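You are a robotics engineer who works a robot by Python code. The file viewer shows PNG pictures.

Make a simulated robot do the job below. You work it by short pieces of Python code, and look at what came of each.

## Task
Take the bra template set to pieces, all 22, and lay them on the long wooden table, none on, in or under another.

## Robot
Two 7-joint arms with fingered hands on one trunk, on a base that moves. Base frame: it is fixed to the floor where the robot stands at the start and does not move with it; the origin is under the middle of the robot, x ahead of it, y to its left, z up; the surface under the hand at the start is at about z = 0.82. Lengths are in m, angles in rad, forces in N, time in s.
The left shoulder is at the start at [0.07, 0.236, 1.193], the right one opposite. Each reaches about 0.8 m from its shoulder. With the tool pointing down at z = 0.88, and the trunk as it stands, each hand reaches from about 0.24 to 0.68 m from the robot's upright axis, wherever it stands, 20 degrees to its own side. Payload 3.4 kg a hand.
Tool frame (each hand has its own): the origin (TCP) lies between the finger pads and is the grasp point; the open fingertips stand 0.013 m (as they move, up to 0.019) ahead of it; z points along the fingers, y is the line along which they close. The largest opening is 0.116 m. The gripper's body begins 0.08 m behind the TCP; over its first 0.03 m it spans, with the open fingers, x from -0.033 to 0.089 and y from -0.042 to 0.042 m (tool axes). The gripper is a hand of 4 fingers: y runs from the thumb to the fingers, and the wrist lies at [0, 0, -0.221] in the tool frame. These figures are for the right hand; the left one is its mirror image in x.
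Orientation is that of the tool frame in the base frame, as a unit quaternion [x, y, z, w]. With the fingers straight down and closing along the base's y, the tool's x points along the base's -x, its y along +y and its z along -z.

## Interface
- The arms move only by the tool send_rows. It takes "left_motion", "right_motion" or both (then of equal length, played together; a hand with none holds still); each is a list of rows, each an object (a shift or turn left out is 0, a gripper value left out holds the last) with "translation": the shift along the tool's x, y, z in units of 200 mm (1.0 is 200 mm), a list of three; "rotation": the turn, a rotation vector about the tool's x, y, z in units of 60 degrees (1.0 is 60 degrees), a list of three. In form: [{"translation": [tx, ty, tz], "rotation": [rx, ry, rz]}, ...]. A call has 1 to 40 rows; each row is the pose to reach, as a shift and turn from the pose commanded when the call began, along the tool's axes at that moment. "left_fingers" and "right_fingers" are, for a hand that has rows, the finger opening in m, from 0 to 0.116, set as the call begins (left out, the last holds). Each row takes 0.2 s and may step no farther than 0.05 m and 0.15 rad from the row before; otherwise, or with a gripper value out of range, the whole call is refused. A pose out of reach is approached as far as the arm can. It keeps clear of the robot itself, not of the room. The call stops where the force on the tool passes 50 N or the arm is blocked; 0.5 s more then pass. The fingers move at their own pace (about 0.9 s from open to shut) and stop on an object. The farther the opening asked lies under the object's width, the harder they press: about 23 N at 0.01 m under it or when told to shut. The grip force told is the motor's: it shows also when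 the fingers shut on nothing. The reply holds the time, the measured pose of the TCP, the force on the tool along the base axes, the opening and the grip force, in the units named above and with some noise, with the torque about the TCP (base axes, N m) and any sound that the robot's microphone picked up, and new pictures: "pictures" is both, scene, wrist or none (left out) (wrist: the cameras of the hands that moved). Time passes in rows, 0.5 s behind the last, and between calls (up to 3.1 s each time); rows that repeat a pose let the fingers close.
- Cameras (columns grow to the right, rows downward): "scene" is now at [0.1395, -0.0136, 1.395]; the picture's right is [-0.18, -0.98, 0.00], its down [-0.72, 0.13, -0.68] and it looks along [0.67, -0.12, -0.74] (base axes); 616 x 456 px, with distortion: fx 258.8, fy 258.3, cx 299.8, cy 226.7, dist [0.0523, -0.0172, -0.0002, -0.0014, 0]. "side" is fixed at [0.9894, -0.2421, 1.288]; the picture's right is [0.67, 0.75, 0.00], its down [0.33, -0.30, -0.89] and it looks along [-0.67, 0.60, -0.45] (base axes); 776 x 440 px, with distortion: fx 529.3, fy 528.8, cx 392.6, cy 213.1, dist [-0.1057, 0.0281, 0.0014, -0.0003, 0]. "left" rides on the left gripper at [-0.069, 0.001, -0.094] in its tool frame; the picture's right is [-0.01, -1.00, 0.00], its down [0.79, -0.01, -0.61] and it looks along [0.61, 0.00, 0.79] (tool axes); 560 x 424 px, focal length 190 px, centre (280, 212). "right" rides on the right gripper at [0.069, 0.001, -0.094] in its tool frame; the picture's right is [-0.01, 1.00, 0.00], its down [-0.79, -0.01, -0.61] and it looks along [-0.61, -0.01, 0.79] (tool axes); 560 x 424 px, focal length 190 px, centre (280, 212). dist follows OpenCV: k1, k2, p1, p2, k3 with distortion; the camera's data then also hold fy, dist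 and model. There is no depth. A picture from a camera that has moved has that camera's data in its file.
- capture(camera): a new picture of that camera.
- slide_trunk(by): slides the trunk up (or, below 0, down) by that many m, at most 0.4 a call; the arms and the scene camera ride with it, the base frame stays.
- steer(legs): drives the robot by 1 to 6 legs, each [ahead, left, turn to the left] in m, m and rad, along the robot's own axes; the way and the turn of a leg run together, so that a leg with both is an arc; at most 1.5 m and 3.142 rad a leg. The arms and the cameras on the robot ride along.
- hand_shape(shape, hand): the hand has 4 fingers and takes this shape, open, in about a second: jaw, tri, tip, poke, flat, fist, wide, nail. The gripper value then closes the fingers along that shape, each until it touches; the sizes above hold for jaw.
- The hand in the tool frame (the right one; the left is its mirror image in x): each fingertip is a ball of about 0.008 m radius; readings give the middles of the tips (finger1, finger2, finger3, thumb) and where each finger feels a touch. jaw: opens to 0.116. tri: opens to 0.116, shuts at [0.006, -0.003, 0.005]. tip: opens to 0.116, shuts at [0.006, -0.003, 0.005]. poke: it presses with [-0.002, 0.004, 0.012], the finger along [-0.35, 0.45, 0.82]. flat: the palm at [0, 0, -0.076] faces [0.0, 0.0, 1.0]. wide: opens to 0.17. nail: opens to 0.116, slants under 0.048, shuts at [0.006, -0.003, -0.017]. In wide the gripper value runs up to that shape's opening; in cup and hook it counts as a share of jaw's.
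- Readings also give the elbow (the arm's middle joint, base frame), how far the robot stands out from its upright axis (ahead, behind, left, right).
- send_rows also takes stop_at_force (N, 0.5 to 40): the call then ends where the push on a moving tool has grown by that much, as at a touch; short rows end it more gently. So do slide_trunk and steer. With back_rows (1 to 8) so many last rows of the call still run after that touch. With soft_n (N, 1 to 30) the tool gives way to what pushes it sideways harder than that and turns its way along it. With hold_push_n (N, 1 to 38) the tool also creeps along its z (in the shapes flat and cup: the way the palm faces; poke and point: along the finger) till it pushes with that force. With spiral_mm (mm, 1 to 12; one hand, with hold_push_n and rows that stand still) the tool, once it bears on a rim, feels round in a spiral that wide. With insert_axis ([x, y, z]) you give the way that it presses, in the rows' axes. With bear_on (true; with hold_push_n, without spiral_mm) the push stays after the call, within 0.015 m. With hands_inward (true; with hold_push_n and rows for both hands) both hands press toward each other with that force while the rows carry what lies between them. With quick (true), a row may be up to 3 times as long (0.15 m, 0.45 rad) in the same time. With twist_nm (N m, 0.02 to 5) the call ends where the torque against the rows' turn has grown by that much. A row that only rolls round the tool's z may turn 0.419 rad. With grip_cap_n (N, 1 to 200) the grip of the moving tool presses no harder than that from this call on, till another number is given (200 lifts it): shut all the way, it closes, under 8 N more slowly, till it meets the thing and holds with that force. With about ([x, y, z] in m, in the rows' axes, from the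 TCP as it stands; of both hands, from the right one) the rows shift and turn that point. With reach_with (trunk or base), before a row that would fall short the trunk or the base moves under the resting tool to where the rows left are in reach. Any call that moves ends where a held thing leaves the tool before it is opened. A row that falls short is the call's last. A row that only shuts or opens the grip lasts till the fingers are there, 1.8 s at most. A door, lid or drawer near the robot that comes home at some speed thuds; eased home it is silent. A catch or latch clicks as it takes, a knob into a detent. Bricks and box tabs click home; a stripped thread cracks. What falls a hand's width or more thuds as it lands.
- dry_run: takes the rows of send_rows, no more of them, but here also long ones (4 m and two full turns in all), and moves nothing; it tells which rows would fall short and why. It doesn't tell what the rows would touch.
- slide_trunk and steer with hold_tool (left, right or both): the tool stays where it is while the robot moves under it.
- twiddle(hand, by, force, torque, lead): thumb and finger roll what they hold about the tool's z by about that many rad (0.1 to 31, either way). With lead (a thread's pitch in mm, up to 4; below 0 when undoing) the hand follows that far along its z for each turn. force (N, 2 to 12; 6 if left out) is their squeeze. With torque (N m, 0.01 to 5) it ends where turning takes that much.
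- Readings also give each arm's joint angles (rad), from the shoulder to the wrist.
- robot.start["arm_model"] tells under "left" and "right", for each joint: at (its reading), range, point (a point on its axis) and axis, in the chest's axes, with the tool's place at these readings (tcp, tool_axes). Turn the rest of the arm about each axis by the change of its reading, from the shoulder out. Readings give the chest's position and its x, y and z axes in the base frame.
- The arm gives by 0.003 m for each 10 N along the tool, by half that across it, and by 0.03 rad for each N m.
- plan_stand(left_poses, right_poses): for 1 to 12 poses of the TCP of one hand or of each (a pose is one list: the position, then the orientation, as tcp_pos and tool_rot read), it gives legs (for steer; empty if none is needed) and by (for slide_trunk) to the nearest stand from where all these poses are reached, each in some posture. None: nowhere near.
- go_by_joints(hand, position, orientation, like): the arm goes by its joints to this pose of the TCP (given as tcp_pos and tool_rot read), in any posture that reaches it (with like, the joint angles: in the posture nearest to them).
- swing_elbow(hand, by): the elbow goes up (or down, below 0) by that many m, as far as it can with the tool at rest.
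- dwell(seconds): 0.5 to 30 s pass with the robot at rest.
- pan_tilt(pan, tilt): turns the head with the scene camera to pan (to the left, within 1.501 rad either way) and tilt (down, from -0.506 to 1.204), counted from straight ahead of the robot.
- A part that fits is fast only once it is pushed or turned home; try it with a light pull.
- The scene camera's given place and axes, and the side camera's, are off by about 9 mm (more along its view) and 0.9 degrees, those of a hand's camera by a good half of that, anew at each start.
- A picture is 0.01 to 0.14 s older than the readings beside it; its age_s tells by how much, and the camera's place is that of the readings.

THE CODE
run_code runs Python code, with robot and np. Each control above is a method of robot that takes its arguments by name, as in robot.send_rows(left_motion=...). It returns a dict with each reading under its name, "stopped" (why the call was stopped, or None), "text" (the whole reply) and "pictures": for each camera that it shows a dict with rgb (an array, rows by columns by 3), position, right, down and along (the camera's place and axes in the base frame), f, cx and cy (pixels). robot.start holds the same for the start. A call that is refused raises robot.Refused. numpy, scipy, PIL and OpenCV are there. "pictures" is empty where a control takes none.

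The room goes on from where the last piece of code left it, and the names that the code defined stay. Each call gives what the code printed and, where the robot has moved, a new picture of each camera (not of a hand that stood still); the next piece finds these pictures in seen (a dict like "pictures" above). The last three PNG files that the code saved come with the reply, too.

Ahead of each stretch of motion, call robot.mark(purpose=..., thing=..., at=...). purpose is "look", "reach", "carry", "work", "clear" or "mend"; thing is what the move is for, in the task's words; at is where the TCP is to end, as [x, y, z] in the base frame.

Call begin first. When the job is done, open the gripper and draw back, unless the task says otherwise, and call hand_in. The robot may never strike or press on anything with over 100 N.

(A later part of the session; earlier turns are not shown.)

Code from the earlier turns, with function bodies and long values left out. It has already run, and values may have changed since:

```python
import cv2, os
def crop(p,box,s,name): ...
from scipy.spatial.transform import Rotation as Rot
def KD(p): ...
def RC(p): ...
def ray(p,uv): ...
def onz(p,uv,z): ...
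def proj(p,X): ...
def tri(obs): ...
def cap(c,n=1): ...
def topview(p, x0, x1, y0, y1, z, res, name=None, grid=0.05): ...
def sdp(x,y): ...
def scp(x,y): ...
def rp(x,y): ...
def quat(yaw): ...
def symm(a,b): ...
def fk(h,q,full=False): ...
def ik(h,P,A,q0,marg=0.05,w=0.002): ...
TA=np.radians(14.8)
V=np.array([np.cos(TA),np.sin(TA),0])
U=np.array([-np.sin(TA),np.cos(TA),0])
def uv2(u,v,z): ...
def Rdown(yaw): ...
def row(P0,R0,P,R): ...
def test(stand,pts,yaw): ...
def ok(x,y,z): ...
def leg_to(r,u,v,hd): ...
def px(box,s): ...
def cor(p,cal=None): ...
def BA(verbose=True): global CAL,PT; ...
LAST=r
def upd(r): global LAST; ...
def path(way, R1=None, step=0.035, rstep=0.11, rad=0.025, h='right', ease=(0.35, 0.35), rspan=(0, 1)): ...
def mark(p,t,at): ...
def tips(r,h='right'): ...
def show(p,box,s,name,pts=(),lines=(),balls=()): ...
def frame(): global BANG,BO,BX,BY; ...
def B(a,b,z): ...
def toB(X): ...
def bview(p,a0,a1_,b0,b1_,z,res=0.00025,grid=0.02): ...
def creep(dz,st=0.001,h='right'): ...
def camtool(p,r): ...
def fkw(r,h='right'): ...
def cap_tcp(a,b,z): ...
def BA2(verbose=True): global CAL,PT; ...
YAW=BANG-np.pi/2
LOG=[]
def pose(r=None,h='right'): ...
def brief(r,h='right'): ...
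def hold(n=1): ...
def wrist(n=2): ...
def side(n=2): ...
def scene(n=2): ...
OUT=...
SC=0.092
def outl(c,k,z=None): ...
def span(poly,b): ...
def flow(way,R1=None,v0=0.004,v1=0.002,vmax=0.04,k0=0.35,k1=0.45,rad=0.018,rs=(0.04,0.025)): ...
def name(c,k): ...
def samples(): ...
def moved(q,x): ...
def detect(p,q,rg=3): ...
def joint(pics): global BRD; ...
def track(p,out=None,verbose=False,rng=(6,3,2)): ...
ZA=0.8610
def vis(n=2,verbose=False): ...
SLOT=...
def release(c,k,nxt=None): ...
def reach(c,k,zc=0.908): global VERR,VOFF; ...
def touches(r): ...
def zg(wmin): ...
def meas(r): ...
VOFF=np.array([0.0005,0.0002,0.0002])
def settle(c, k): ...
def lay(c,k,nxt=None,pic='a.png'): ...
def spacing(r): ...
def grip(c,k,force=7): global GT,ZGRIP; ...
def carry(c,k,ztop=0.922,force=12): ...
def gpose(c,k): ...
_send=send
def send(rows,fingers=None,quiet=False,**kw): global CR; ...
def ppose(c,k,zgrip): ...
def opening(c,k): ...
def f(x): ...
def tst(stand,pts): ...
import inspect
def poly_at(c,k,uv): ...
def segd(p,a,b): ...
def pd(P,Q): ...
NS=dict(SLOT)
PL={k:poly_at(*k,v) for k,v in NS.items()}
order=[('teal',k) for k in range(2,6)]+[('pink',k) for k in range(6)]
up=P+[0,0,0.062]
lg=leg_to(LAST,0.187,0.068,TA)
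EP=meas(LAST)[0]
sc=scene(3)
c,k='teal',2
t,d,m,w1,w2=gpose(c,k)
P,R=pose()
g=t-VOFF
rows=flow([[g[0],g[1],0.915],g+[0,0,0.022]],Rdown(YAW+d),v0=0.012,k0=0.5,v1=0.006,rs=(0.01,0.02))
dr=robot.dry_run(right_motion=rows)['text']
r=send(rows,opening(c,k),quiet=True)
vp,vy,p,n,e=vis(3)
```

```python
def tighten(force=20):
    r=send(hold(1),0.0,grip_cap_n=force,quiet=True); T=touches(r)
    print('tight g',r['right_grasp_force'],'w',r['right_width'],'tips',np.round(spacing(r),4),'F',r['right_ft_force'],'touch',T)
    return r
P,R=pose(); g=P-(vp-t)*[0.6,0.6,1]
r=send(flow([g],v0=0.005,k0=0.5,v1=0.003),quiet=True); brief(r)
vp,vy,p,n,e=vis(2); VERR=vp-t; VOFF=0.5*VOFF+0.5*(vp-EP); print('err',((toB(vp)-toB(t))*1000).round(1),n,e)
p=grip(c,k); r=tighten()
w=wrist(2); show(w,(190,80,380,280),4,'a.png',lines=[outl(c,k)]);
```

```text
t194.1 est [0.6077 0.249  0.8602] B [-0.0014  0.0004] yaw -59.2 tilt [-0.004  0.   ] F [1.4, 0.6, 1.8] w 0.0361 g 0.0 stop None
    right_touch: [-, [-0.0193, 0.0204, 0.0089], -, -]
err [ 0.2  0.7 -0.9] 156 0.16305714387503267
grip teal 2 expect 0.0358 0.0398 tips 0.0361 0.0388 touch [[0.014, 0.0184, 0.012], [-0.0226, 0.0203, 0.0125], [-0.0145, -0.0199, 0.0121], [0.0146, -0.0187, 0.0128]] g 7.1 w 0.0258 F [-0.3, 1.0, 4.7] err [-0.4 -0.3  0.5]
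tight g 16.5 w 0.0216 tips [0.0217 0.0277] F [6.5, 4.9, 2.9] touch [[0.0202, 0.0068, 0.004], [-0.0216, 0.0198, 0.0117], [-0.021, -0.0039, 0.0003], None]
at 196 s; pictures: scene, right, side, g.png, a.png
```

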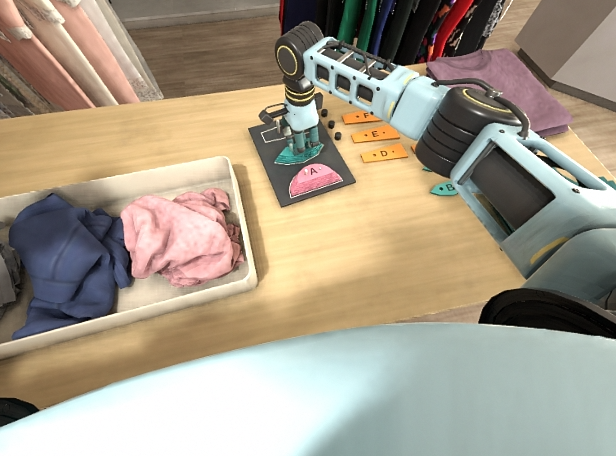

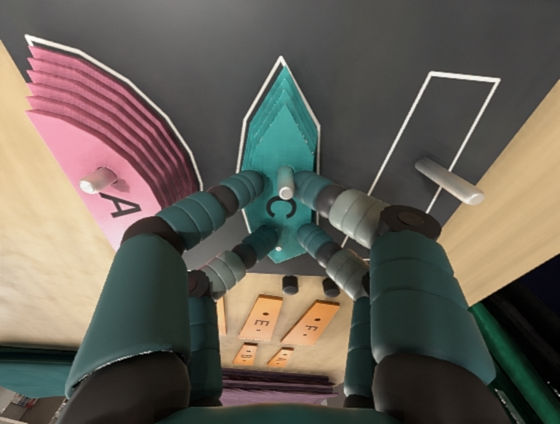

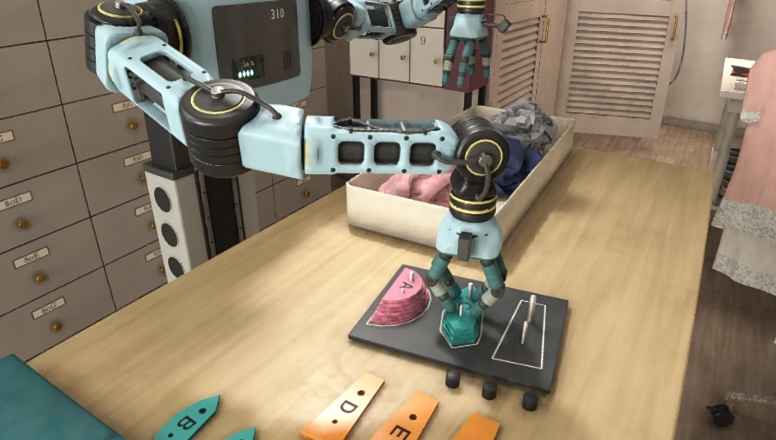

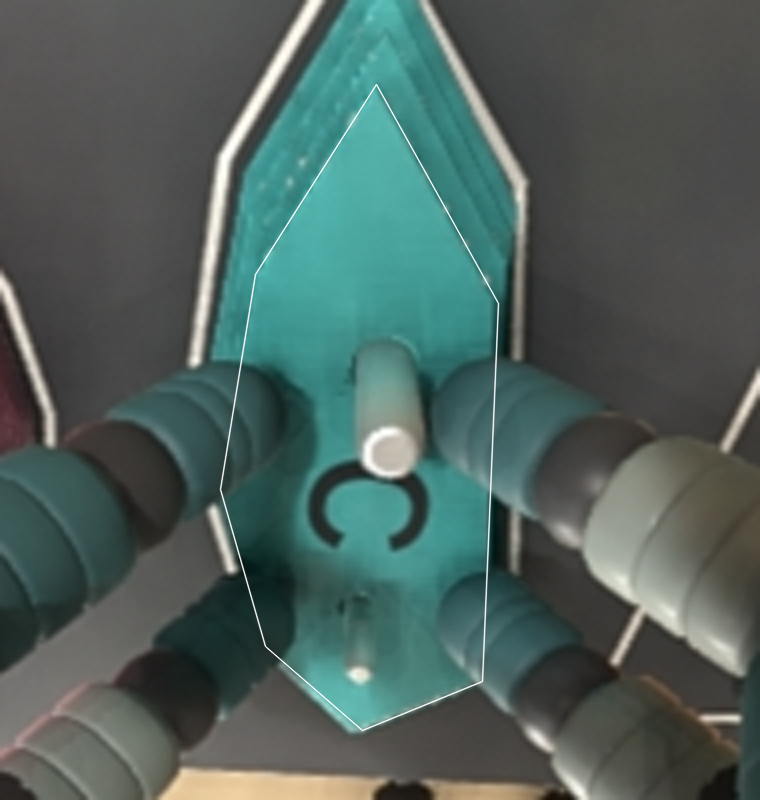

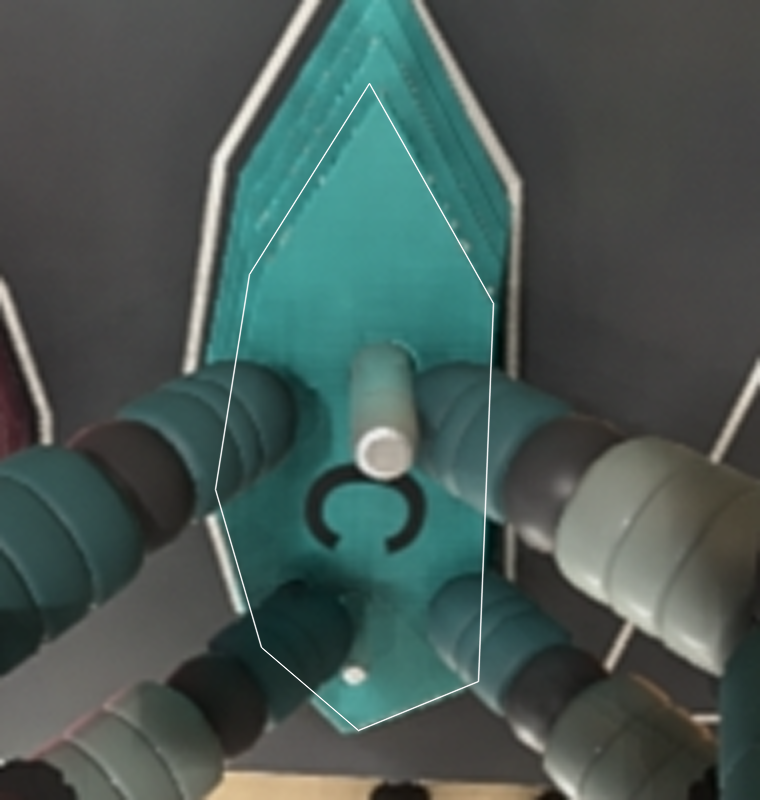

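```python
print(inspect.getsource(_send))
print(len(LOG),type(LOG[-1]))
def lg_(x):
    return x if isinstance(x,dict) else [y for y in x if isinstance(y,dict)][0]
for i,x in enumerate(LOG):
    r=lg_(x)
    if r['right_grasp_force']>2 and r['time']>40:
        f=np.array(r['right_fingertips'])*1000; T=touches(r)
        print(i,'t%.0f'%r['time'],'z%.4f'%r['right_tcp_pos'][2],'g',r['right_grasp_force'],'w%.1f'%(r['right_width']*1000),'Fz',r['right_ft_force'][2],'y',f[:,1].round(1),'z',f[:,2].round(1),'T',[None if a is None else tuple(np.round(np.array(a)*1000).astype(int).tolist()) for a in T])
```

```text
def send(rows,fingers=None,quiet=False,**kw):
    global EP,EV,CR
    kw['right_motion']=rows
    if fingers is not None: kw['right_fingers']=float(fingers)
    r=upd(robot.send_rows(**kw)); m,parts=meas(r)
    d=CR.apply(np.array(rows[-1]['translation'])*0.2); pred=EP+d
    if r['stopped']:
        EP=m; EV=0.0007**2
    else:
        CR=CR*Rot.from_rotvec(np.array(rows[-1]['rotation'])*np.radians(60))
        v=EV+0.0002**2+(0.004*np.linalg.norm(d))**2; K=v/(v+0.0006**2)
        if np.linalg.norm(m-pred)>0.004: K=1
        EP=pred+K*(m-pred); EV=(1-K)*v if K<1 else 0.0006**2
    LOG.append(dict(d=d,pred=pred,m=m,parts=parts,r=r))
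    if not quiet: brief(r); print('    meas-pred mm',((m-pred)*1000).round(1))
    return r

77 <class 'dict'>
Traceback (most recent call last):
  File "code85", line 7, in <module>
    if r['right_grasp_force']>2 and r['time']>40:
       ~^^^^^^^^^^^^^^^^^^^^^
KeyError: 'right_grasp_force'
at 196 s; pictures: none, as the robot has not moved
```

```python
for i,x in enumerate(LOG):
    r=x['r']
    f=np.array(r['right_fingertips'])*1000; T=touches(r)
    print(i,'t%.0f'%r['time'],'d',(x['d']*1000).round(0).astype(int).tolist(),'z%.4f'%x['m'][2],'g',r['right_grasp_force'],'w%.1f'%(r['right_width']*1000),'Fz',r['right_ft_force'][2],'y',f[:,1].round(1).tolist(),'z',f[:,2].round(1).tolist(),'T',[None if a is None else tuple(np.round(np.array(a)*1000,1).tolist()) for a in T] if any(T) else '')
```

```text
-18.5, 12.1), (14.6, -15.4, 11.6)]
25 t85 d [44, -375, -30] z0.8353 g 7.1 w19.7 Fz 4.4 y [14.4, 16.0, -16.4, -13.6] z [2.6, 2.8, 3.7, 2.6] T [(14.5, 14.9, 12.9), (-23.5, 17.9, 11.6), (-23.3, -18.0, 12.1), (12.8, -15.1, 12.8)]
26 t87 d [0, 0, 0] z0.8328 g 0.1 w33.7 Fz 2.9 y [25.2, 27.1, -25.6, -24.9] z [4.8, 4.7, 5.3, 4.2] T [None, (-21.4, 29.4, 14.0), (-22.3, -28.7, 14.1), (15.6, -26.8, 14.1)]
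27 t91 d [-43, 375, 27] z0.8602 g 0.1 w32.9 Fz 1.9 y [25.2, 25.6, -24.8, -24.5] z [4.8, 5.1, 5.0, 4.8] T [None, None, (-18.1, -19.7, 8.9), None]
28 t91 d [-2, -1, 0] z0.8606 g 0.2 w32.9 Fz 0.8 y [25.2, 25.6, -24.8, -24.5] z [4.8, 5.1, 5.0, 4.8] T [None, (-19.9, 19.4, 8.8), (-19.2, -19.2, 8.6), None]
29 t93 d [0, 0, 0] z0.8615 g 6.9 w22.7 Fz 4.4 y [15.7, 19.6, -18.4, -15.8] z [2.7, 2.6, 3.6, 2.5] T [(15.6, 17.8, 11.3), (-22.1, 20.5, 12.7), (-22.7, -19.2, 11.8), (15.6, -15.5, 11.4)]
30 t98 d [-24, -392, -23] z0.8358 g 7.3 w21.9 Fz 2.0 y [15.5, 19.1, -18.4, -15.8] z [4.2, 4.2, 3.6, 2.5] T [(14.3, 16.8, 13.1), (-23.3, 20.3, 13.3), (-23.0, -19.0, 12.8), (13.7, -16.1, 11.7)]
31 t99 d [0, 0, 0] z0.8350 g 0.1 w37.4 Fz 0.2 y [26.4, 27.3, -27.0, -25.7] z [4.4, 4.8, 5.1, 4.0] T 
32 t104 d [25, 392, 20] z0.8565 g 0.0 w37.3 Fz 1.3 y [26.4, 27.3, -27.0, -25.7] z [4.4, 4.8, 5.1, 4.0] T 
33 t104 d [-1, 0, -1] z0.8561 g 0.1 w37.3 Fz 0.3 y [26.4, 27.3, -27.0, -25.7] z [4.4, 4.8, 5.1, 4.0] T 
34 t106 d [0, 0, 0] z0.8576 g 6.8 w23.3 Fz 5.6 y [16.5, 21.1, -18.5, -16.3] z [4.0, 3.3, 4.5, 4.0] T [(14.7, 18.1, 12.3), (-22.9, 21.5, 12.6), (-21.1, -20.1, 12.8), (14.8, -17.1, 12.2)]
35 t111 d [-59, -260, -18] z0.8371 g 7.4 w23.3 Fz -0.2 y [16.5, 21.1, -18.5, -17.0] z [4.0, 3.3, 4.5, 3.9] T [(14.1, 19.2, 12.6), (-22.6, 22.1, 13.5), (-22.7, -19.4, 13.2), (14.2, -17.2, 12.7)]
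36 t112 d [0, 0, 0] z0.8367 g 0.1 w38.9 Fz 0.0 y [26.8, 27.6, -27.1, -28.0] z [5.0, 4.6, 4.6, 5.3] T 
37 t116 d [61, 260, 14] z0.8509 g 0.1 w39.5 Fz 0.8 y [28.0, 27.7, -27.7, -28.0] z [5.3, 5.1, 4.7, 5.3] T [None, (-19.2, 22.0, 8.9), (-18.5, -21.9, 10.4), None]
38 t117 d [0, 0, 0] z0.8520 g 7.0 w26.6 Fz 4.6 y [18.0, 21.2, -22.1, -17.9] z [4.5, 3.6, 3.8, 3.8] T [(15.5, 19.9, 13.4), (-22.4, 22.0, 11.5), (-22.0, -23.1, 11.8), (14.2, -19.3, 12.2)]
39 t122 d [8, -242, -13] z0.8371 g 7.0 w25.9 Fz 0.2 y [18.0, 21.2, -22.1, -17.9] z [4.5, 3.6, 3.8, 3.8] T [(13.6, 19.1, 13.0), (-22.7, 22.6, 13.1), (-24.4, -23.5, 12.8), (14.4, -20.2, 13.7)]
40 t123 d [0, 0, 0] z0.8376 g 0.1 w40.6 Fz -0.1 y [28.2, 28.9, -28.8, -28.0] z [4.9, 5.4, 5.2, 5.1] T 
41 t127 d [-8, 241, 8] z0.8456 g 0.0 w40.9 Fz 1.6 y [28.2, 28.9, -28.8, -29.0] z [4.9, 5.4, 5.2, 5.4] T [None, (-19.4, 22.8, 10.0), (-19.0, -23.9, 10.1), None]
42 t128 d [0, 0, 0] z0.8464 g 6.7 w30.7 Fz 5.8 y [19.7, 22.3, -24.4, -20.5] z [4.3, 4.1, 4.2, 3.8] T [(14.7, 19.6, 12.5), (-21.9, 23.2, 11.6), (-21.1, -25.1, 11.2), (14.7, -20.7, 12.2)]
43 t132 d [77, -219, -9] z0.8372 g 6.8 w29.3 Fz 0.2 y [19.7, 22.3, -24.4, -20.5] z [4.3, 4.1, 4.2, 3.8] T [(14.2, 20.1, 12.9), (-23.3, 23.0, 13.1), (-22.6, -24.3, 13.2), (14.4, -21.8, 12.6)]
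44 t133 d [0, 0, 0] z0.8357 g 0.2 w43.1 Fz -0.2 y [28.7, 30.1, -30.2, -29.3] z [4.8, 5.7, 5.5, 5.3] T 
45 t136 d [-158, 182, 34] z0.8699 g 0.1 w26.9 Fz 2.2 y [21.8, 22.2, -21.6, -22.0] z [5.0, 4.8, 5.3, 5.0] T [None, (-19.0, 18.7, 9.5), None, None]
46 t138 d [0, 0, 0] z0.8707 g 7.1 w17.6 Fz 5.6 y [15.1, 17.2, -14.9, -12.9] z [3.7, 3.8, 4.5, 4.2] T 
47 t142 d [-11, -363, -35] z0.8350 g 6.8 w15.6 Fz 4.7 y [15.1, 15.7, -14.9, -12.9] z [3.7, 3.3, 4.5, 4.2] T [(15.0, 16.0, 13.0), (-22.0, 18.6, 13.5), (-14.5, -16.6, 12.7), (15.1, -13.7, 13.0)]
48 t144 d [0, 0, 0] z0.8363 g 0.1 w31.7 Fz -0.4 y [23.3, 23.7, -24.0, -23.6] z [4.7, 4.6, 5.0, 4.8] T 
49 t148 d [13, 363, 29] z0.8644 g 0.0 w31.7 Fz 2.5 y [23.3, 23.7, -25.2, -23.6] z [4.7, 4.6, 5.7, 4.8] T [None, (-19.3, 18.0, 9.9), (-17.6, -19.7, 9.2), None]
50 t150 d [-1, -1, 0] z0.8652 g 6.9 w23.1 Fz 4.8 y [14.9, 17.3, -17.2, -15.5] z [3.3, 3.4, 3.6, 3.0] T [(18.5, 16.2, 11.9), (-19.2, 18.8, 12.4), (-13.6, -18.2, 12.0), (14.0, -17.9, 13.3)]
51 t151 d [-79, -375, -30] z0.8719 g 7.1 w11.3 Fz 4.7 y [8.8, 5.8, -8.5, -8.1] z [3.8, 1.1, 3.5, 1.9] T [(22.1, 4.8, 2.7), None, (-18.7, -2.8, 5.3), (22.3, -2.2, 2.0)]
52 t154 d [1, -5, -8] z0.8632 g 0.0 w34.2 Fz 2.4 y [24.4, 25.0, -24.2, -24.0] z [4.7, 4.5, 4.3, 3.7] T [(17.6, 17.9, 7.2), (-19.2, 19.7, 8.3), None, None]
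53 t156 d [1, 0, 0] z0.8646 g 7.4 w19.1 Fz 3.8 y [16.5, 17.2, -16.2, -14.8] z [4.1, 3.7, 4.3, 4.8] T [(19.6, 17.9, 12.0), (-16.4, 19.0, 13.7), (-19.2, -18.1, 12.9), (15.2, -16.5, 12.5)]
54 t159 d [-80, -377, -28] z0.8768 g 12.1 w4.8 Fz 3.2 y [8.9, 4.8, -6.0, -2.5] z [1.1, 0.8, 1.1, 2.5] T 
55 t162 d [-1, 3, -11] z0.8654 g 0.0 w35.0 Fz 0.6 y [25.7, 25.9, -25.6, -26.0] z [4.5, 5.2, 4.5, 5.0] T [None, (-18.9, 19.6, 8.4), None, None]
56 t162 d [1, 0, 1] z0.8654 g 0.1 w34.8 Fz 0.0 y [25.7, 25.9, -25.6, -26.0] z [4.5, 5.2, 4.5, 5.0] T [None, (-18.7, 19.8, 9.1), None, None]
57 t163 d [0, 0, 0] z0.8671 g 7.0 w23.5 Fz 3.4 y [17.1, 19.3, -17.0, -16.4] z [3.3, 3.5, 2.8, 3.7] T [(15.9, 18.4, 13.3), (-21.0, 20.0, 11.7), (-14.2, -17.8, 12.7), (14.7, -16.1, 12.1)]
58 t165 d [0, 0, 8] z0.8720 g 6.9 w8.2 Fz 0.9 y [10.1, 7.1, -8.2, -5.7] z [3.2, 1.3, 1.4, 2.4] T [(23.8, 5.9, 3.5), None, (-18.1, -3.1, 5.0), (22.0, 1.2, 1.7)]
59 t167 d [-3, 3, -10] z0.8607 g 0.0 w43.3 Fz 0.0 y [30.0, 30.5, -31.0, -30.4] z [4.1, 5.2, 4.4, 5.1] T 
60 t168 d [1, 0, 1] z0.8620 g 0.1 w43.3 Fz -0.7 y [30.0, 30.5, -31.0, -30.4] z [4.1, 5.2, 4.4, 5.1] T 
61 t169 d [0, 0, 0] z0.8625 g 6.6 w29.9 Fz 1.0 y [22.5, 25.1, -23.6, -20.6] z [4.1, 4.9, 5.2, 3.8] T [(18.0, 16.9, 5.7), (-19.3, 19.4, 7.1), (-18.7, -19.4, 5.5), (17.3, -16.7, 6.2)]
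62 t171 d [0, 0, 36] z0.8977 g 7.1 w29.9 Fz -0.4 y [22.5, 23.9, -23.6, -20.6] z [4.1, 5.0, 5.2, 3.8] T [(17.3, 16.7, 7.4), (-19.1, 19.6, 6.8), (-18.0, -18.2, 5.5), (17.2, -15.8, 5.6)]
63 t173 d [-79, -376, -62] z0.8974 g 0.1 w7.3 Fz -0.7 y [12.7, 12.6, -11.6, -11.6] z [3.9, 4.7, 3.5, 4.6] T 
64 t176 d [6, 12, -54] z0.8443 g 0.2 w32.6 Fz 0.6 y [24.6, 23.5, -23.7, -25.0] z [5.5, 4.8, 4.9, 4.8] T [None, (-18.6, 20.2, 11.2), None, None]
65 t176 d [1, 1, -1] z0.8431 g 0.1 w33.6 Fz 2.5 y [24.6, 25.7, -25.1, -25.0] z [5.5, 4.3, 4.8, 4.8] T [None, None, None, (22.4, -28.1, 14.3)]
66 t178 d [0, 0, 0] z0.8432 g 5.1 w27.3 Fz 6.8 y [18.2, 20.0, -21.2, -19.5] z [2.5, 3.9, 4.2, 3.6] T [(17.6, 16.9, 11.4), (-19.9, 19.4, 12.4), (-17.6, -16.6, 8.4), (16.9, -15.1, 7.0)]
67 t178 d [0, 0, 0] z0.8427 g 4.5 w26.9 Fz 6.1 y [18.5, 20.0, -21.2, -19.5] z [4.2, 3.9, 4.2, 3.6] T [(18.4, 16.3, 11.1), (-21.0, 19.9, 12.1), (-18.0, -16.1, 8.3), (17.1, -15.3, 6.9)]
68 t180 d [0, 0, 3] z0.8446 g 15.2 w24.0 Fz 1.3 y [16.3, 18.2, -17.9, -17.9] z [2.6, 3.7, 3.3, 3.0] T [(14.0, 16.8, 11.1), (-22.6, 18.7, 12.9), (-15.3, -18.1, 12.1), (15.4, -18.0, 12.4)]
69 t182 d [0, 0, 10] z0.8554 g 20.1 w24.0 Fz -0.3 y [16.3, 18.2, -17.9, -16.2] z [2.6, 3.7, 3.3, 3.0] T [(13.8, 17.0, 12.2), (-22.4, 19.6, 13.0), (-15.5, -18.5, 12.2), (15.4, -17.8, 11.7)]
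70 t185 d [-53, -234, -19] z0.8366 g 20.1 w23.9 Fz 0.5 y [16.3, 18.2, -17.9, -15.8] z [2.6, 3.7, 3.3, 2.9] T [(14.3, 16.6, 12.2), (-22.9, 19.0, 13.0), (-13.8, -18.5, 12.2), (15.7, -18.5, 11.6)]
71 t186 d [0, 0, 0] z0.8363 g 0.1 w36.3 Fz 0.4 y [25.9, 26.4, -26.8, -26.4] z [4.9, 5.1, 5.3, 4.8] T 
72 t187 d [0, 0, 62] z0.8983 g 0.0 w36.1 Fz -0.1 y [25.9, 26.2, -26.4, -26.4] z [4.9, 5.5, 5.6, 4.8] T 
73 t192 d [208, 372, -16] z0.8825 g 0.0 w36.1 Fz -0.3 y [25.9, 26.2, -26.4, -26.4] z [4.9, 5.5, 5.6, 4.8] T 
74 t194 d [0, 0, -22] z0.8600 g 0.0 w36.1 Fz 1.8 y [25.9, 26.2, -26.4, -26.4] z [4.9, 5.5, 5.6, 4.8] T [None, (-19.3, 20.4, 8.9), None, None]
75 t195 d [0, 0, 0] z0.8606 g 7.1 w25.8 Fz 4.7 y [16.9, 20.1, -18.7, -19.2] z [2.3, 3.2, 3.6, 3.2] T [(14.0, 18.4, 12.0), (-22.6, 20.3, 12.5), (-14.5, -19.9, 12.1), (14.6, -18.7, 12.8)]
76 t196 d [0, 0, 0] z0.8603 g 16.5 w21.6 Fz 2.9 y [10.5, 18.2, -9.5, -11.2] z [2.3, 3.1, 0.3, 1.0] T [(20.2, 6.8, 4.0), (-21.6, 19.8, 11.7), (-21.0, -3.9, 0.3), None]
at 196 s; pictures: none, as the robot has not moved
```

```python
print([(i,x['r']['right_shape']) for i,x in enumerate(LOG) if i==0 or x['r']['right_shape']!=LOG[i-1]['r']['right_shape']])
for i,x in list(enumerate(LOG))[10:26]:
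    r=x['r']
    f=np.array(r['right_fingertips'])*1000; T=touches(r)
    print(i,'t%.0f'%r['time'],'d',(x['d']*1000).round(0).astype(int).tolist(),'z%.4f'%x['m'][2],'g',r['right_grasp_force'],'w%.1f'%(r['right_width']*1000),'Fz',r['right_ft_force'][2],'y',f[:,1].round(1).tolist(),'z',f[:,2].round(1).tolist(),'T',[None if a is None else tuple(np.round(np.array(a)*1000,1).tolist()) for a in T] if any(T) else '')
vp,vy,p,n,e=vis(3); print('vis-EP',((vp-EP)*1000).round(1),'err',((toB(vp)-toB(t))*1000).round(1),np.degrees(vy-YAW-d),n,e)
sd=side(4); show(sd,(400,220,540,370),6,'a.png',lines=[outl('teal',2),outl('pink',0)]);
show(p,(100,100,460,400),3,'b.png');
```

```text
[(0, 'tip')]
10 t52 d [0, 0, 0] z0.8366 g 0.1 w25.6 Fz -0.4 y [20.4, 19.4, -18.9, -20.8] z [5.1, 4.1, 4.1, 5.0] T 
11 t55 d [-87, 117, 38] z0.8741 g 0.1 w25.6 Fz -0.3 y [20.4, 19.7, -21.6, -20.8] z [5.1, 3.8, 3.9, 5.0] T 
12 t57 d [0, 0, 0] z0.8747 g 10.1 w4.2 Fz 0.1 y [4.7, 6.0, -5.7, -3.3] z [2.6, 3.2, 1.2, 3.1] T [(23.2, 1.4, 2.9), None, None, None]
13 t59 d [-1, 1, -4] z0.8716 g 0.0 w25.6 Fz 1.1 y [20.7, 20.8, -20.8, -19.7] z [5.0, 4.2, 4.1, 4.9] T [None, (-19.7, 16.7, 9.6), None, None]
14 t60 d [0, 0, 0] z0.8720 g 9.8 w12.5 Fz 1.8 y [12.3, 13.5, -14.7, -11.8] z [3.4, 5.3, 3.7, 4.0] T [(14.3, 13.8, 12.6), (-20.4, 16.4, 13.8), (-22.7, -16.8, 12.9), (13.6, -12.2, 13.8)]
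15 t62 d [0, 0, 34] z0.9042 g 11.0 w12.5 Fz -0.6 y [12.3, 13.5, -14.7, -11.8] z [3.4, 5.3, 3.7, 4.0] T [(14.3, 14.2, 12.7), (-21.0, 16.1, 14.5), (-23.6, -17.8, 13.6), (13.0, -12.9, 13.6)]
16 t66 d [109, -358, -68] z0.8359 g 11.4 w12.5 Fz 4.0 y [12.3, 13.5, -14.7, -11.8] z [3.4, 5.3, 3.7, 4.0] T [(14.1, 14.7, 13.2), (-21.3, 15.6, 13.6), (-22.8, -16.9, 13.1), (13.4, -12.1, 13.2)]
17 t67 d [0, 0, -6] z0.8359 g 10.8 w12.5 Fz 2.0 y [12.3, 13.5, -14.7, -11.8] z [3.4, 5.3, 3.7, 4.0] T [(14.3, 14.2, 13.1), (-21.3, 16.4, 13.5), (-23.4, -16.7, 13.4), (12.6, -12.6, 13.6)]
18 t68 d [0, 0, 0] z0.8349 g 0.1 w31.2 Fz 0.9 y [23.9, 23.5, -23.6, -23.7] z [4.4, 3.4, 5.6, 5.3] T 
19 t73 d [-109, 359, 31] z0.8687 g 0.0 w31.2 Fz -0.3 y [23.9, 23.5, -23.6, -23.7] z [4.4, 3.4, 5.6, 5.3] T 
20 t73 d [1, -2, -2] z0.8666 g 0.0 w31.2 Fz 0.2 y [23.9, 23.5, -23.6, -23.7] z [4.4, 3.4, 5.6, 5.3] T 
21 t74 d [0, 0, 0] z0.8680 g 0.0 w22.5 Fz 1.3 y [14.3, 22.9, -23.0, -18.8] z [4.9, 3.7, 4.4, 4.6] T [(19.2, 13.6, 12.3), None, None, None]
22 t75 d [-1, 0, -1] z0.8671 g 10.8 w15.5 Fz 6.1 y [3.9, 6.5, -16.4, -7.5] z [2.2, 0.1, 2.8, 1.5] T [(21.4, 1.9, 2.8), (-22.4, 3.5, 2.1), (-23.4, -16.4, 12.0), None]
23 t79 d [0, 1, 0] z0.8653 g 0.0 w27.8 Fz 1.1 y [23.4, 24.3, -23.2, -23.0] z [4.7, 5.3, 5.3, 4.5] T [None, (-18.8, 18.3, 9.3), (-18.7, -16.3, 8.8), None]
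24 t80 d [0, 0, 0] z0.8666 g 7.1 w20.4 Fz 3.0 y [14.4, 17.3, -16.4, -14.0] z [2.6, 3.1, 3.7, 4.2] T [(14.8, 15.0, 11.0), (-22.7, 18.1, 12.5), (-23.2, -18.5, 12.1), (14.6, -15.4, 11.6)]
25 t85 d [44, -375, -30] z0.8353 g 7.1 w19.7 Fz 4.4 y [14.4, 16.0, -16.4, -13.6] z [2.6, 2.8, 3.7, 2.6] T [(14.5, 14.9, 12.9), (-23.5, 17.9, 11.6), (-23.3, -18.0, 12.1), (12.8, -15.1, 12.8)]
vis-EP [0.5 0.4 1. ] err [0.8 0.3 0.4] 0.20339034316563875 159 0.1721009033051312
at 196 s; pictures: a.png, b.png
```

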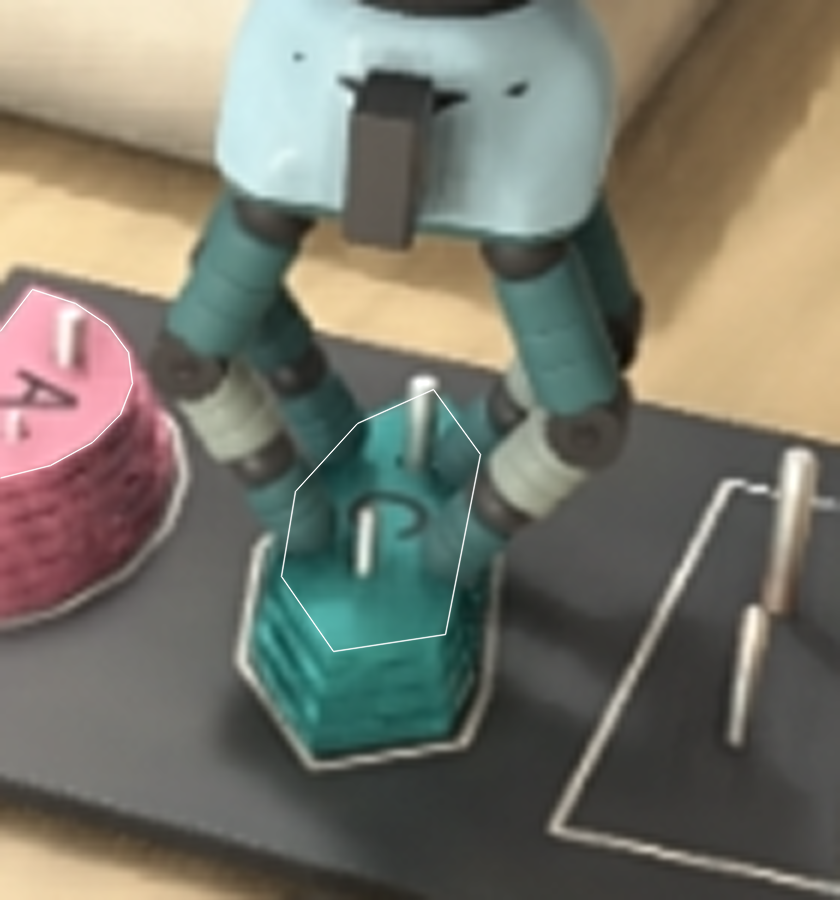

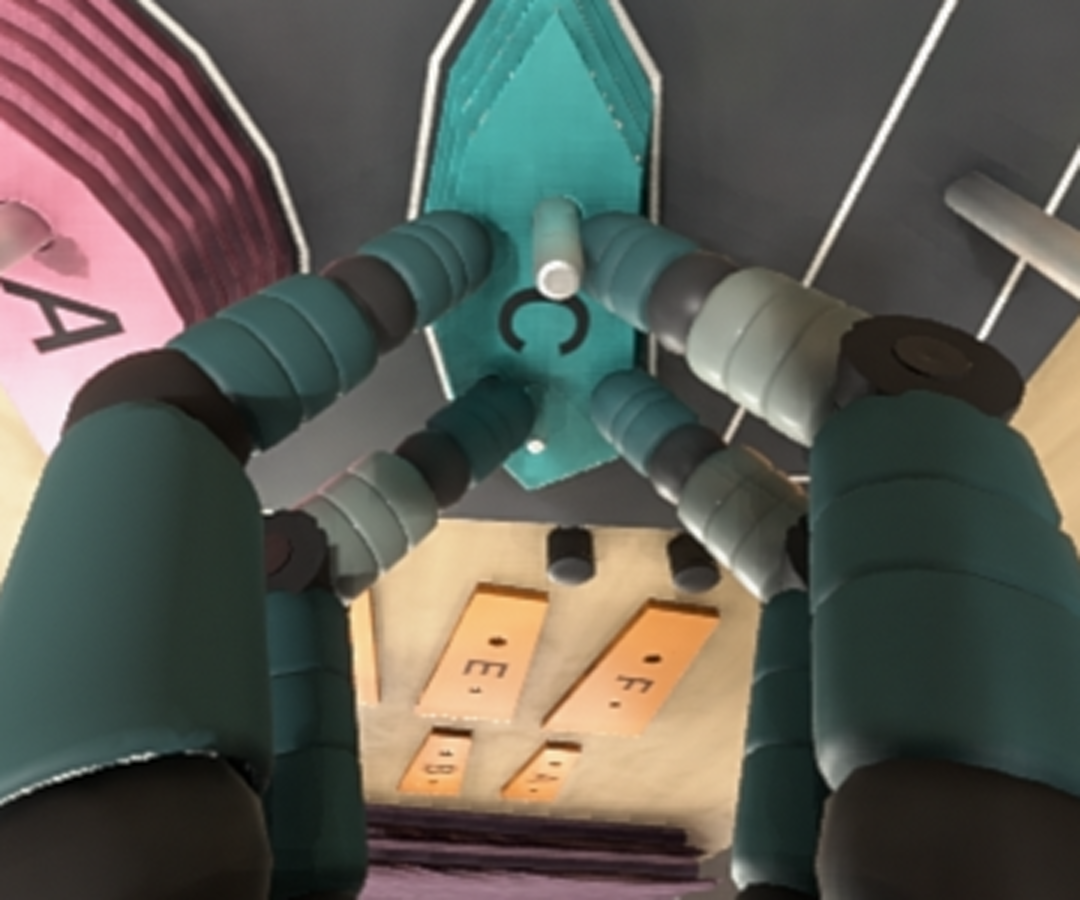

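```python
P,R=pose(); up=np.r_[(t-VOFF)[:2],0.886]
mark('mend',name(c,k),up)
rows=hold(1)+flow([up],v0=0.004,k0=0.6,v1=0.006,k1=0.8)
r=send(rows,0.045,grip_cap_n=7,quiet=True); brief(r)
r=upd(robot.hand_shape(shape='nail',hand='right')); print(r['text'])
```

```text
t199.6 est [0.6074 0.248  0.8857] B [-0.0021 -0.0004] yaw -59.0 tilt [-0.006  0.001] F [-0.7, -0.2, 0.3] w 0.0447 g 0.1 stop None
time: 200.4
left_tcp_pos: [0.2263, 0.675, 1.0565]
left_tool_rot: [-0.127, 0.992, -0.001, -0.001]
left_ft_force: [-0.4, 0.2, -0.9]
left_ft_torque: [0.02, 0.0, 0.01]
left_width: 0.1158
left_grasp_force: 0.0
left_shape: jaw
left_fingertips: [[-0.0195, 0.0655, 0.0055], [0.0195, 0.0664, 0.005], [0.0186, -0.0663, 0.0052], [-0.0184, -0.0658, 0.0051]]
left_joint angles: [-0.475, 1.347, 0.899, 2.183, -1.496, 2.021, -1.086]
left_elbow: [-0.0478, 0.7076, 1.1448]
right_tcp_pos: [0.6067, 0.2479, 0.885]
right_tool_rot: [0.492, 0.87, -0.001, -0.003]
right_ft_force: [0.3, 0.2, 0.3]
right_ft_torque: [-0.03, 0.03, 0.02]
right_width: 0.1148
right_grasp_force: 0.0
right_shape: nail
right_fingertips: [[0.019, 0.0643, 0.0061], [-0.0192, 0.0656, 0.0049], [-0.0195, -0.0646, 0.0043], [0.0191, -0.0644, 0.0052]]
right_joint angles: [1.276, 0.255, -1.293, 0.988, 1.227, -1.576, 0.408]
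right_elbow: [0.4088, 0.0133, 1.1138]
trunk travel left (down, up): [-0.694, 0.246]
robot x, y, heading: [0.0182, 0.2009, 0.255]
stands out: [0.664, 0.263, 0.576, 0.351]
chest position: [0.0181, 0.2002, 1.1872]
chest axes: [[0.9671, 0.2544, -0.0025], [-0.2544, 0.9671, -0.0012], [0.0021, 0.0018, 1.0]]
head pan, tilt: [-0.201, 1.119]
at 200 s; pictures: scene, right, side
```

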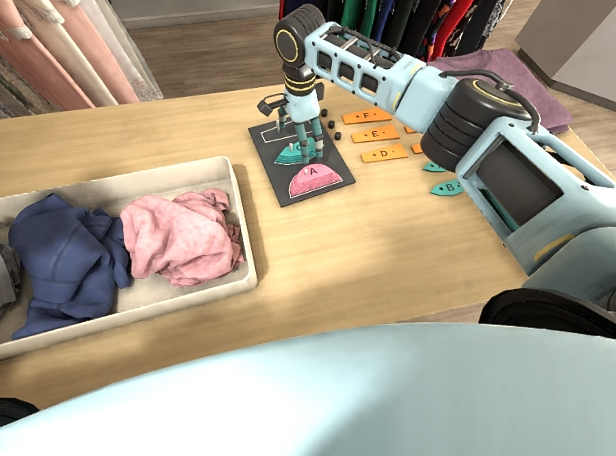

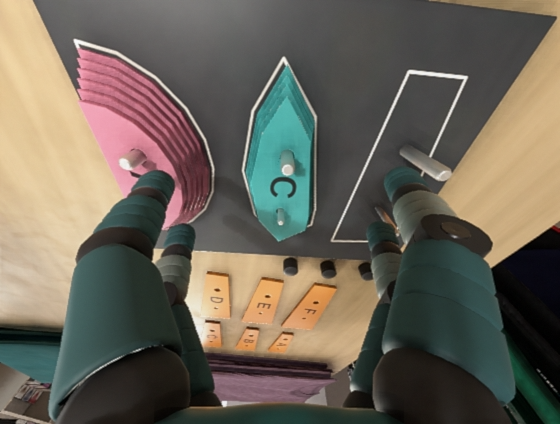

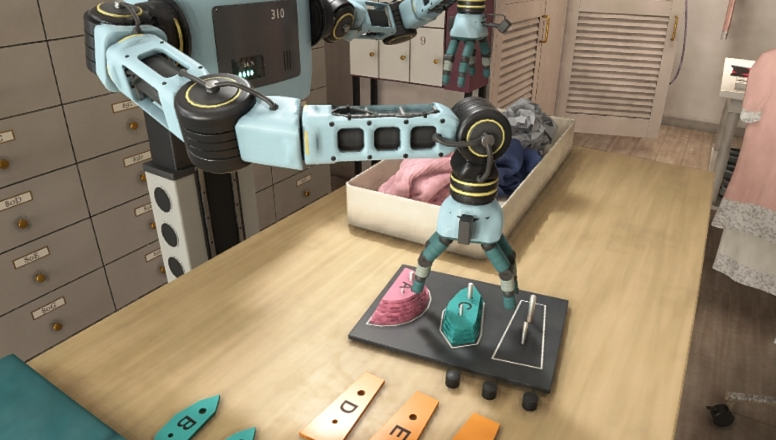

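```python
P,R=pose(); g=np.r_[(t-VOFF)[:2],0.870]; mark('mend',name(c,k),g)
rows=[row(P,R,P+(g-P)*f,R) for f in (0.0,0.08,0.25,0.5,0.75,0.92,1.0)]
r=send(rows,0.042,quiet=True); brief(r); print(r['right_fingertips'])
vp,vy,p,n,e=vis(3); print('vis-EP',((vp-EP)*1000).round(1),'err',((toB(vp)-toB(t))*1000).round(1),np.degrees(vy-YAW-d),n,e)
Rm=Rot.from_quat(r['right_tool_rot']); balls=[vp+Rm.apply(f) for f in r['right_fingertips']]
show(p,(100,100,460,400),3,'b.png',balls=balls);
sd=side(4); show(sd,(400,220,540,370),6,'a.png',balls=balls);
```

```text
t203.6 est [0.6074 0.2481 0.87  ] B [-0.0021 -0.0004] yaw -59.0 tilt [-0.006  0.001] F [0.5, 0.2, -0.1] w 0.0426 g 0.0 stop None
[[0.0189, 0.0267, -0.0144], [-0.019, 0.0263, -0.0158], [-0.0192, -0.027, -0.014], [0.019, -0.0279, -0.0151]]
vis-EP [-0.  -0.2 -0.1] err [-1.  -0.4  8.9] 0.27008331957816 215 0.22820759335756863
at 204 s; pictures: scene, right, side, b.png, a.png
```

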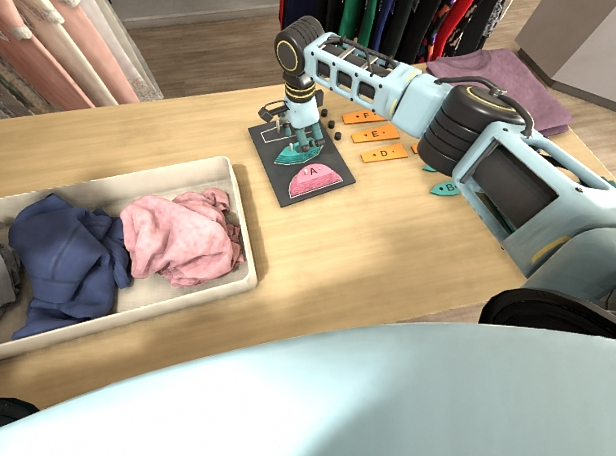

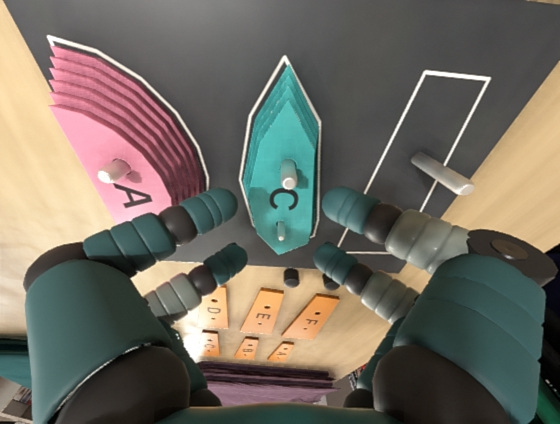

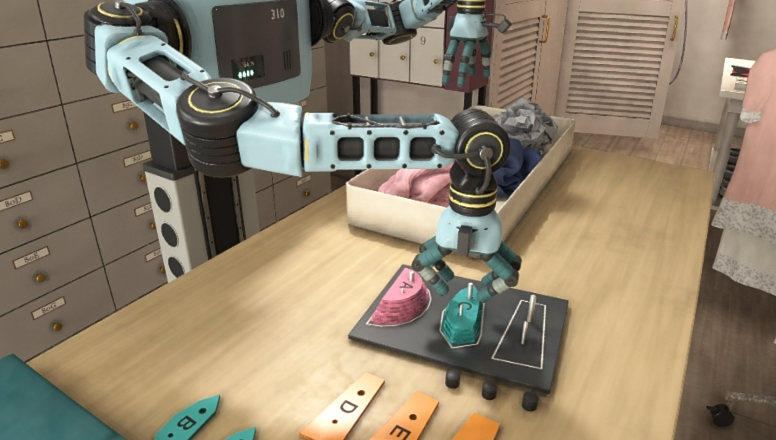

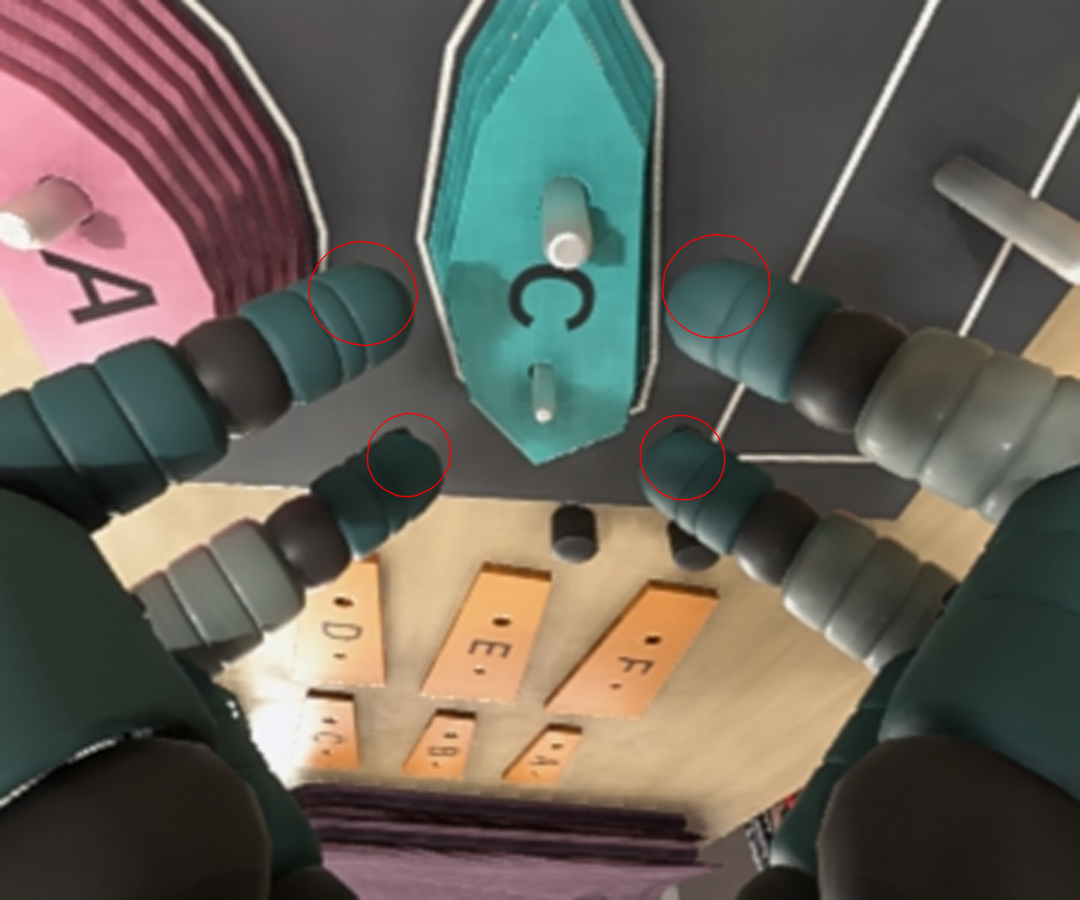

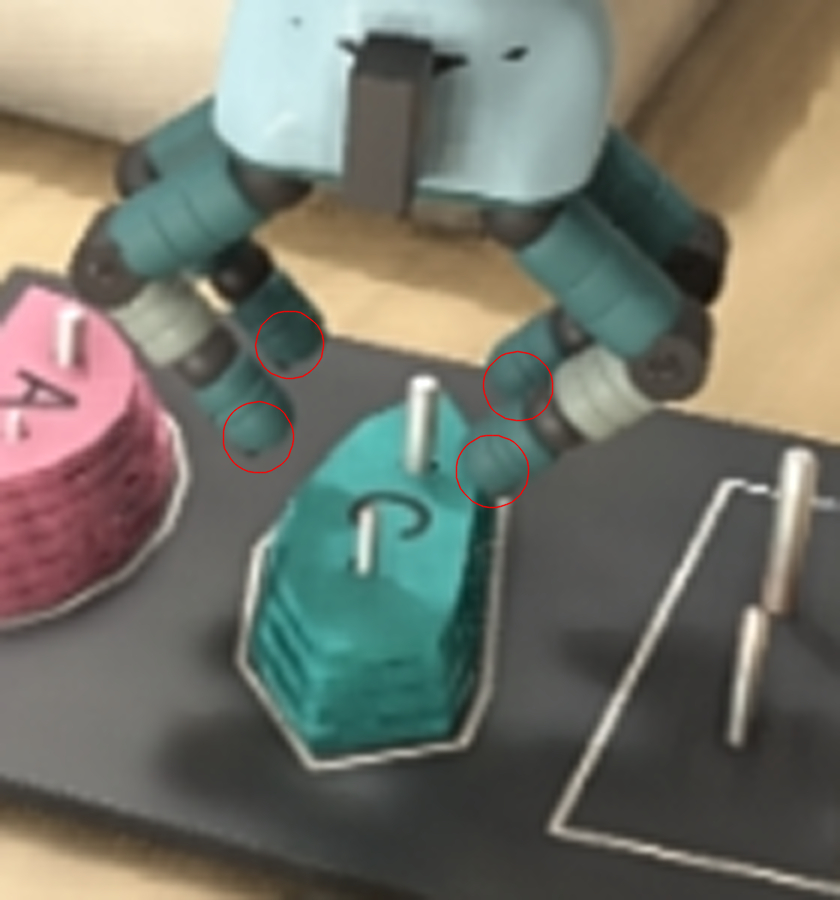

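```python
tn=np.r_[t[:2],ZA-0.005*k-0.0102]
P,R=pose(); g=P-(vp-tn)-0.0003*BX
mark('mend',name(c,k),g)
r=send(flow([g],v0=0.007,k0=0.5,v1=0.003),quiet=True); brief(r)
vp,vy,p,n,e=vis(3); print('err',((toB(vp)-toB(tn))*1000).round(1),n,e, r['right_fingertips'])
show(p,(170,80,400,300),4,'b.png',lines=[outl(c,k)]);
er=toB(vp)-toB(tn)
if abs(er[0])<0.0015 and -0.0015<er[2]<0.001 and not r['stopped']:
    r=send(hold(1),0.0,grip_cap_n=7,quiet=True); brief(r); print(r['right_fingertips'],spacing(r),w1,w2)
    vp,vy,p,n,e=vis(3); print('err',((toB(vp)-toB(tn))*1000).round(1),n,e)
    show(p,(170,80,400,300),4,'g.png',lines=[outl(c,k)]);
    sd=side(4); show(sd,(400,220,540,370),6,'a.png');
```

```text
t204.9 est [0.6077 0.2483 0.841 ] B [-0.0017 -0.0002] yaw -59.0 tilt [-0.006  0.001] F [-0.2, 0.0, 0.4] w 0.0427 g 0.1 stop None
    right_touch: [-, [-0.0197, 0.0215, -0.0094], -, -]
err [-0.7 -0.1  0.1] 162 0.1186500095343749 [[0.0189, 0.0267, -0.0144], [-0.019, 0.0263, -0.0158], [-0.0192, -0.027, -0.014], [0.019, -0.0279, -0.0151]]
t206.3 est [0.6076 0.2481 0.841 ] B [-0.0019 -0.0004] yaw -59.0 tilt [-0.003 -0.001] F [-0.7, 0.0, 2.2] w 0.0254 g 7.0 stop None
    right_mean force: [-0.11, -0.06, 2.0]
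    right_touch: [[0.0146, 0.0204, -0.0079], [-0.0205, 0.0223, -0.0089], [-0.0136, -0.0198, -0.0095], [0.014, -0.0179, -0.0088]]
[[0.0184, 0.0221, -0.0169], [-0.0187, 0.0236, -0.0164], [-0.0194, -0.0209, -0.0169], [0.0188, -0.0208, -0.0179]] (np.float64(0.0429), np.float64(0.0445)) 0.03584439462627722 0.03976469019282465
err [-0.7 -0.2  0.6] 148 0.1165089449620883
at 206 s; pictures: scene, right, side, b.png, g.png, a.png
```

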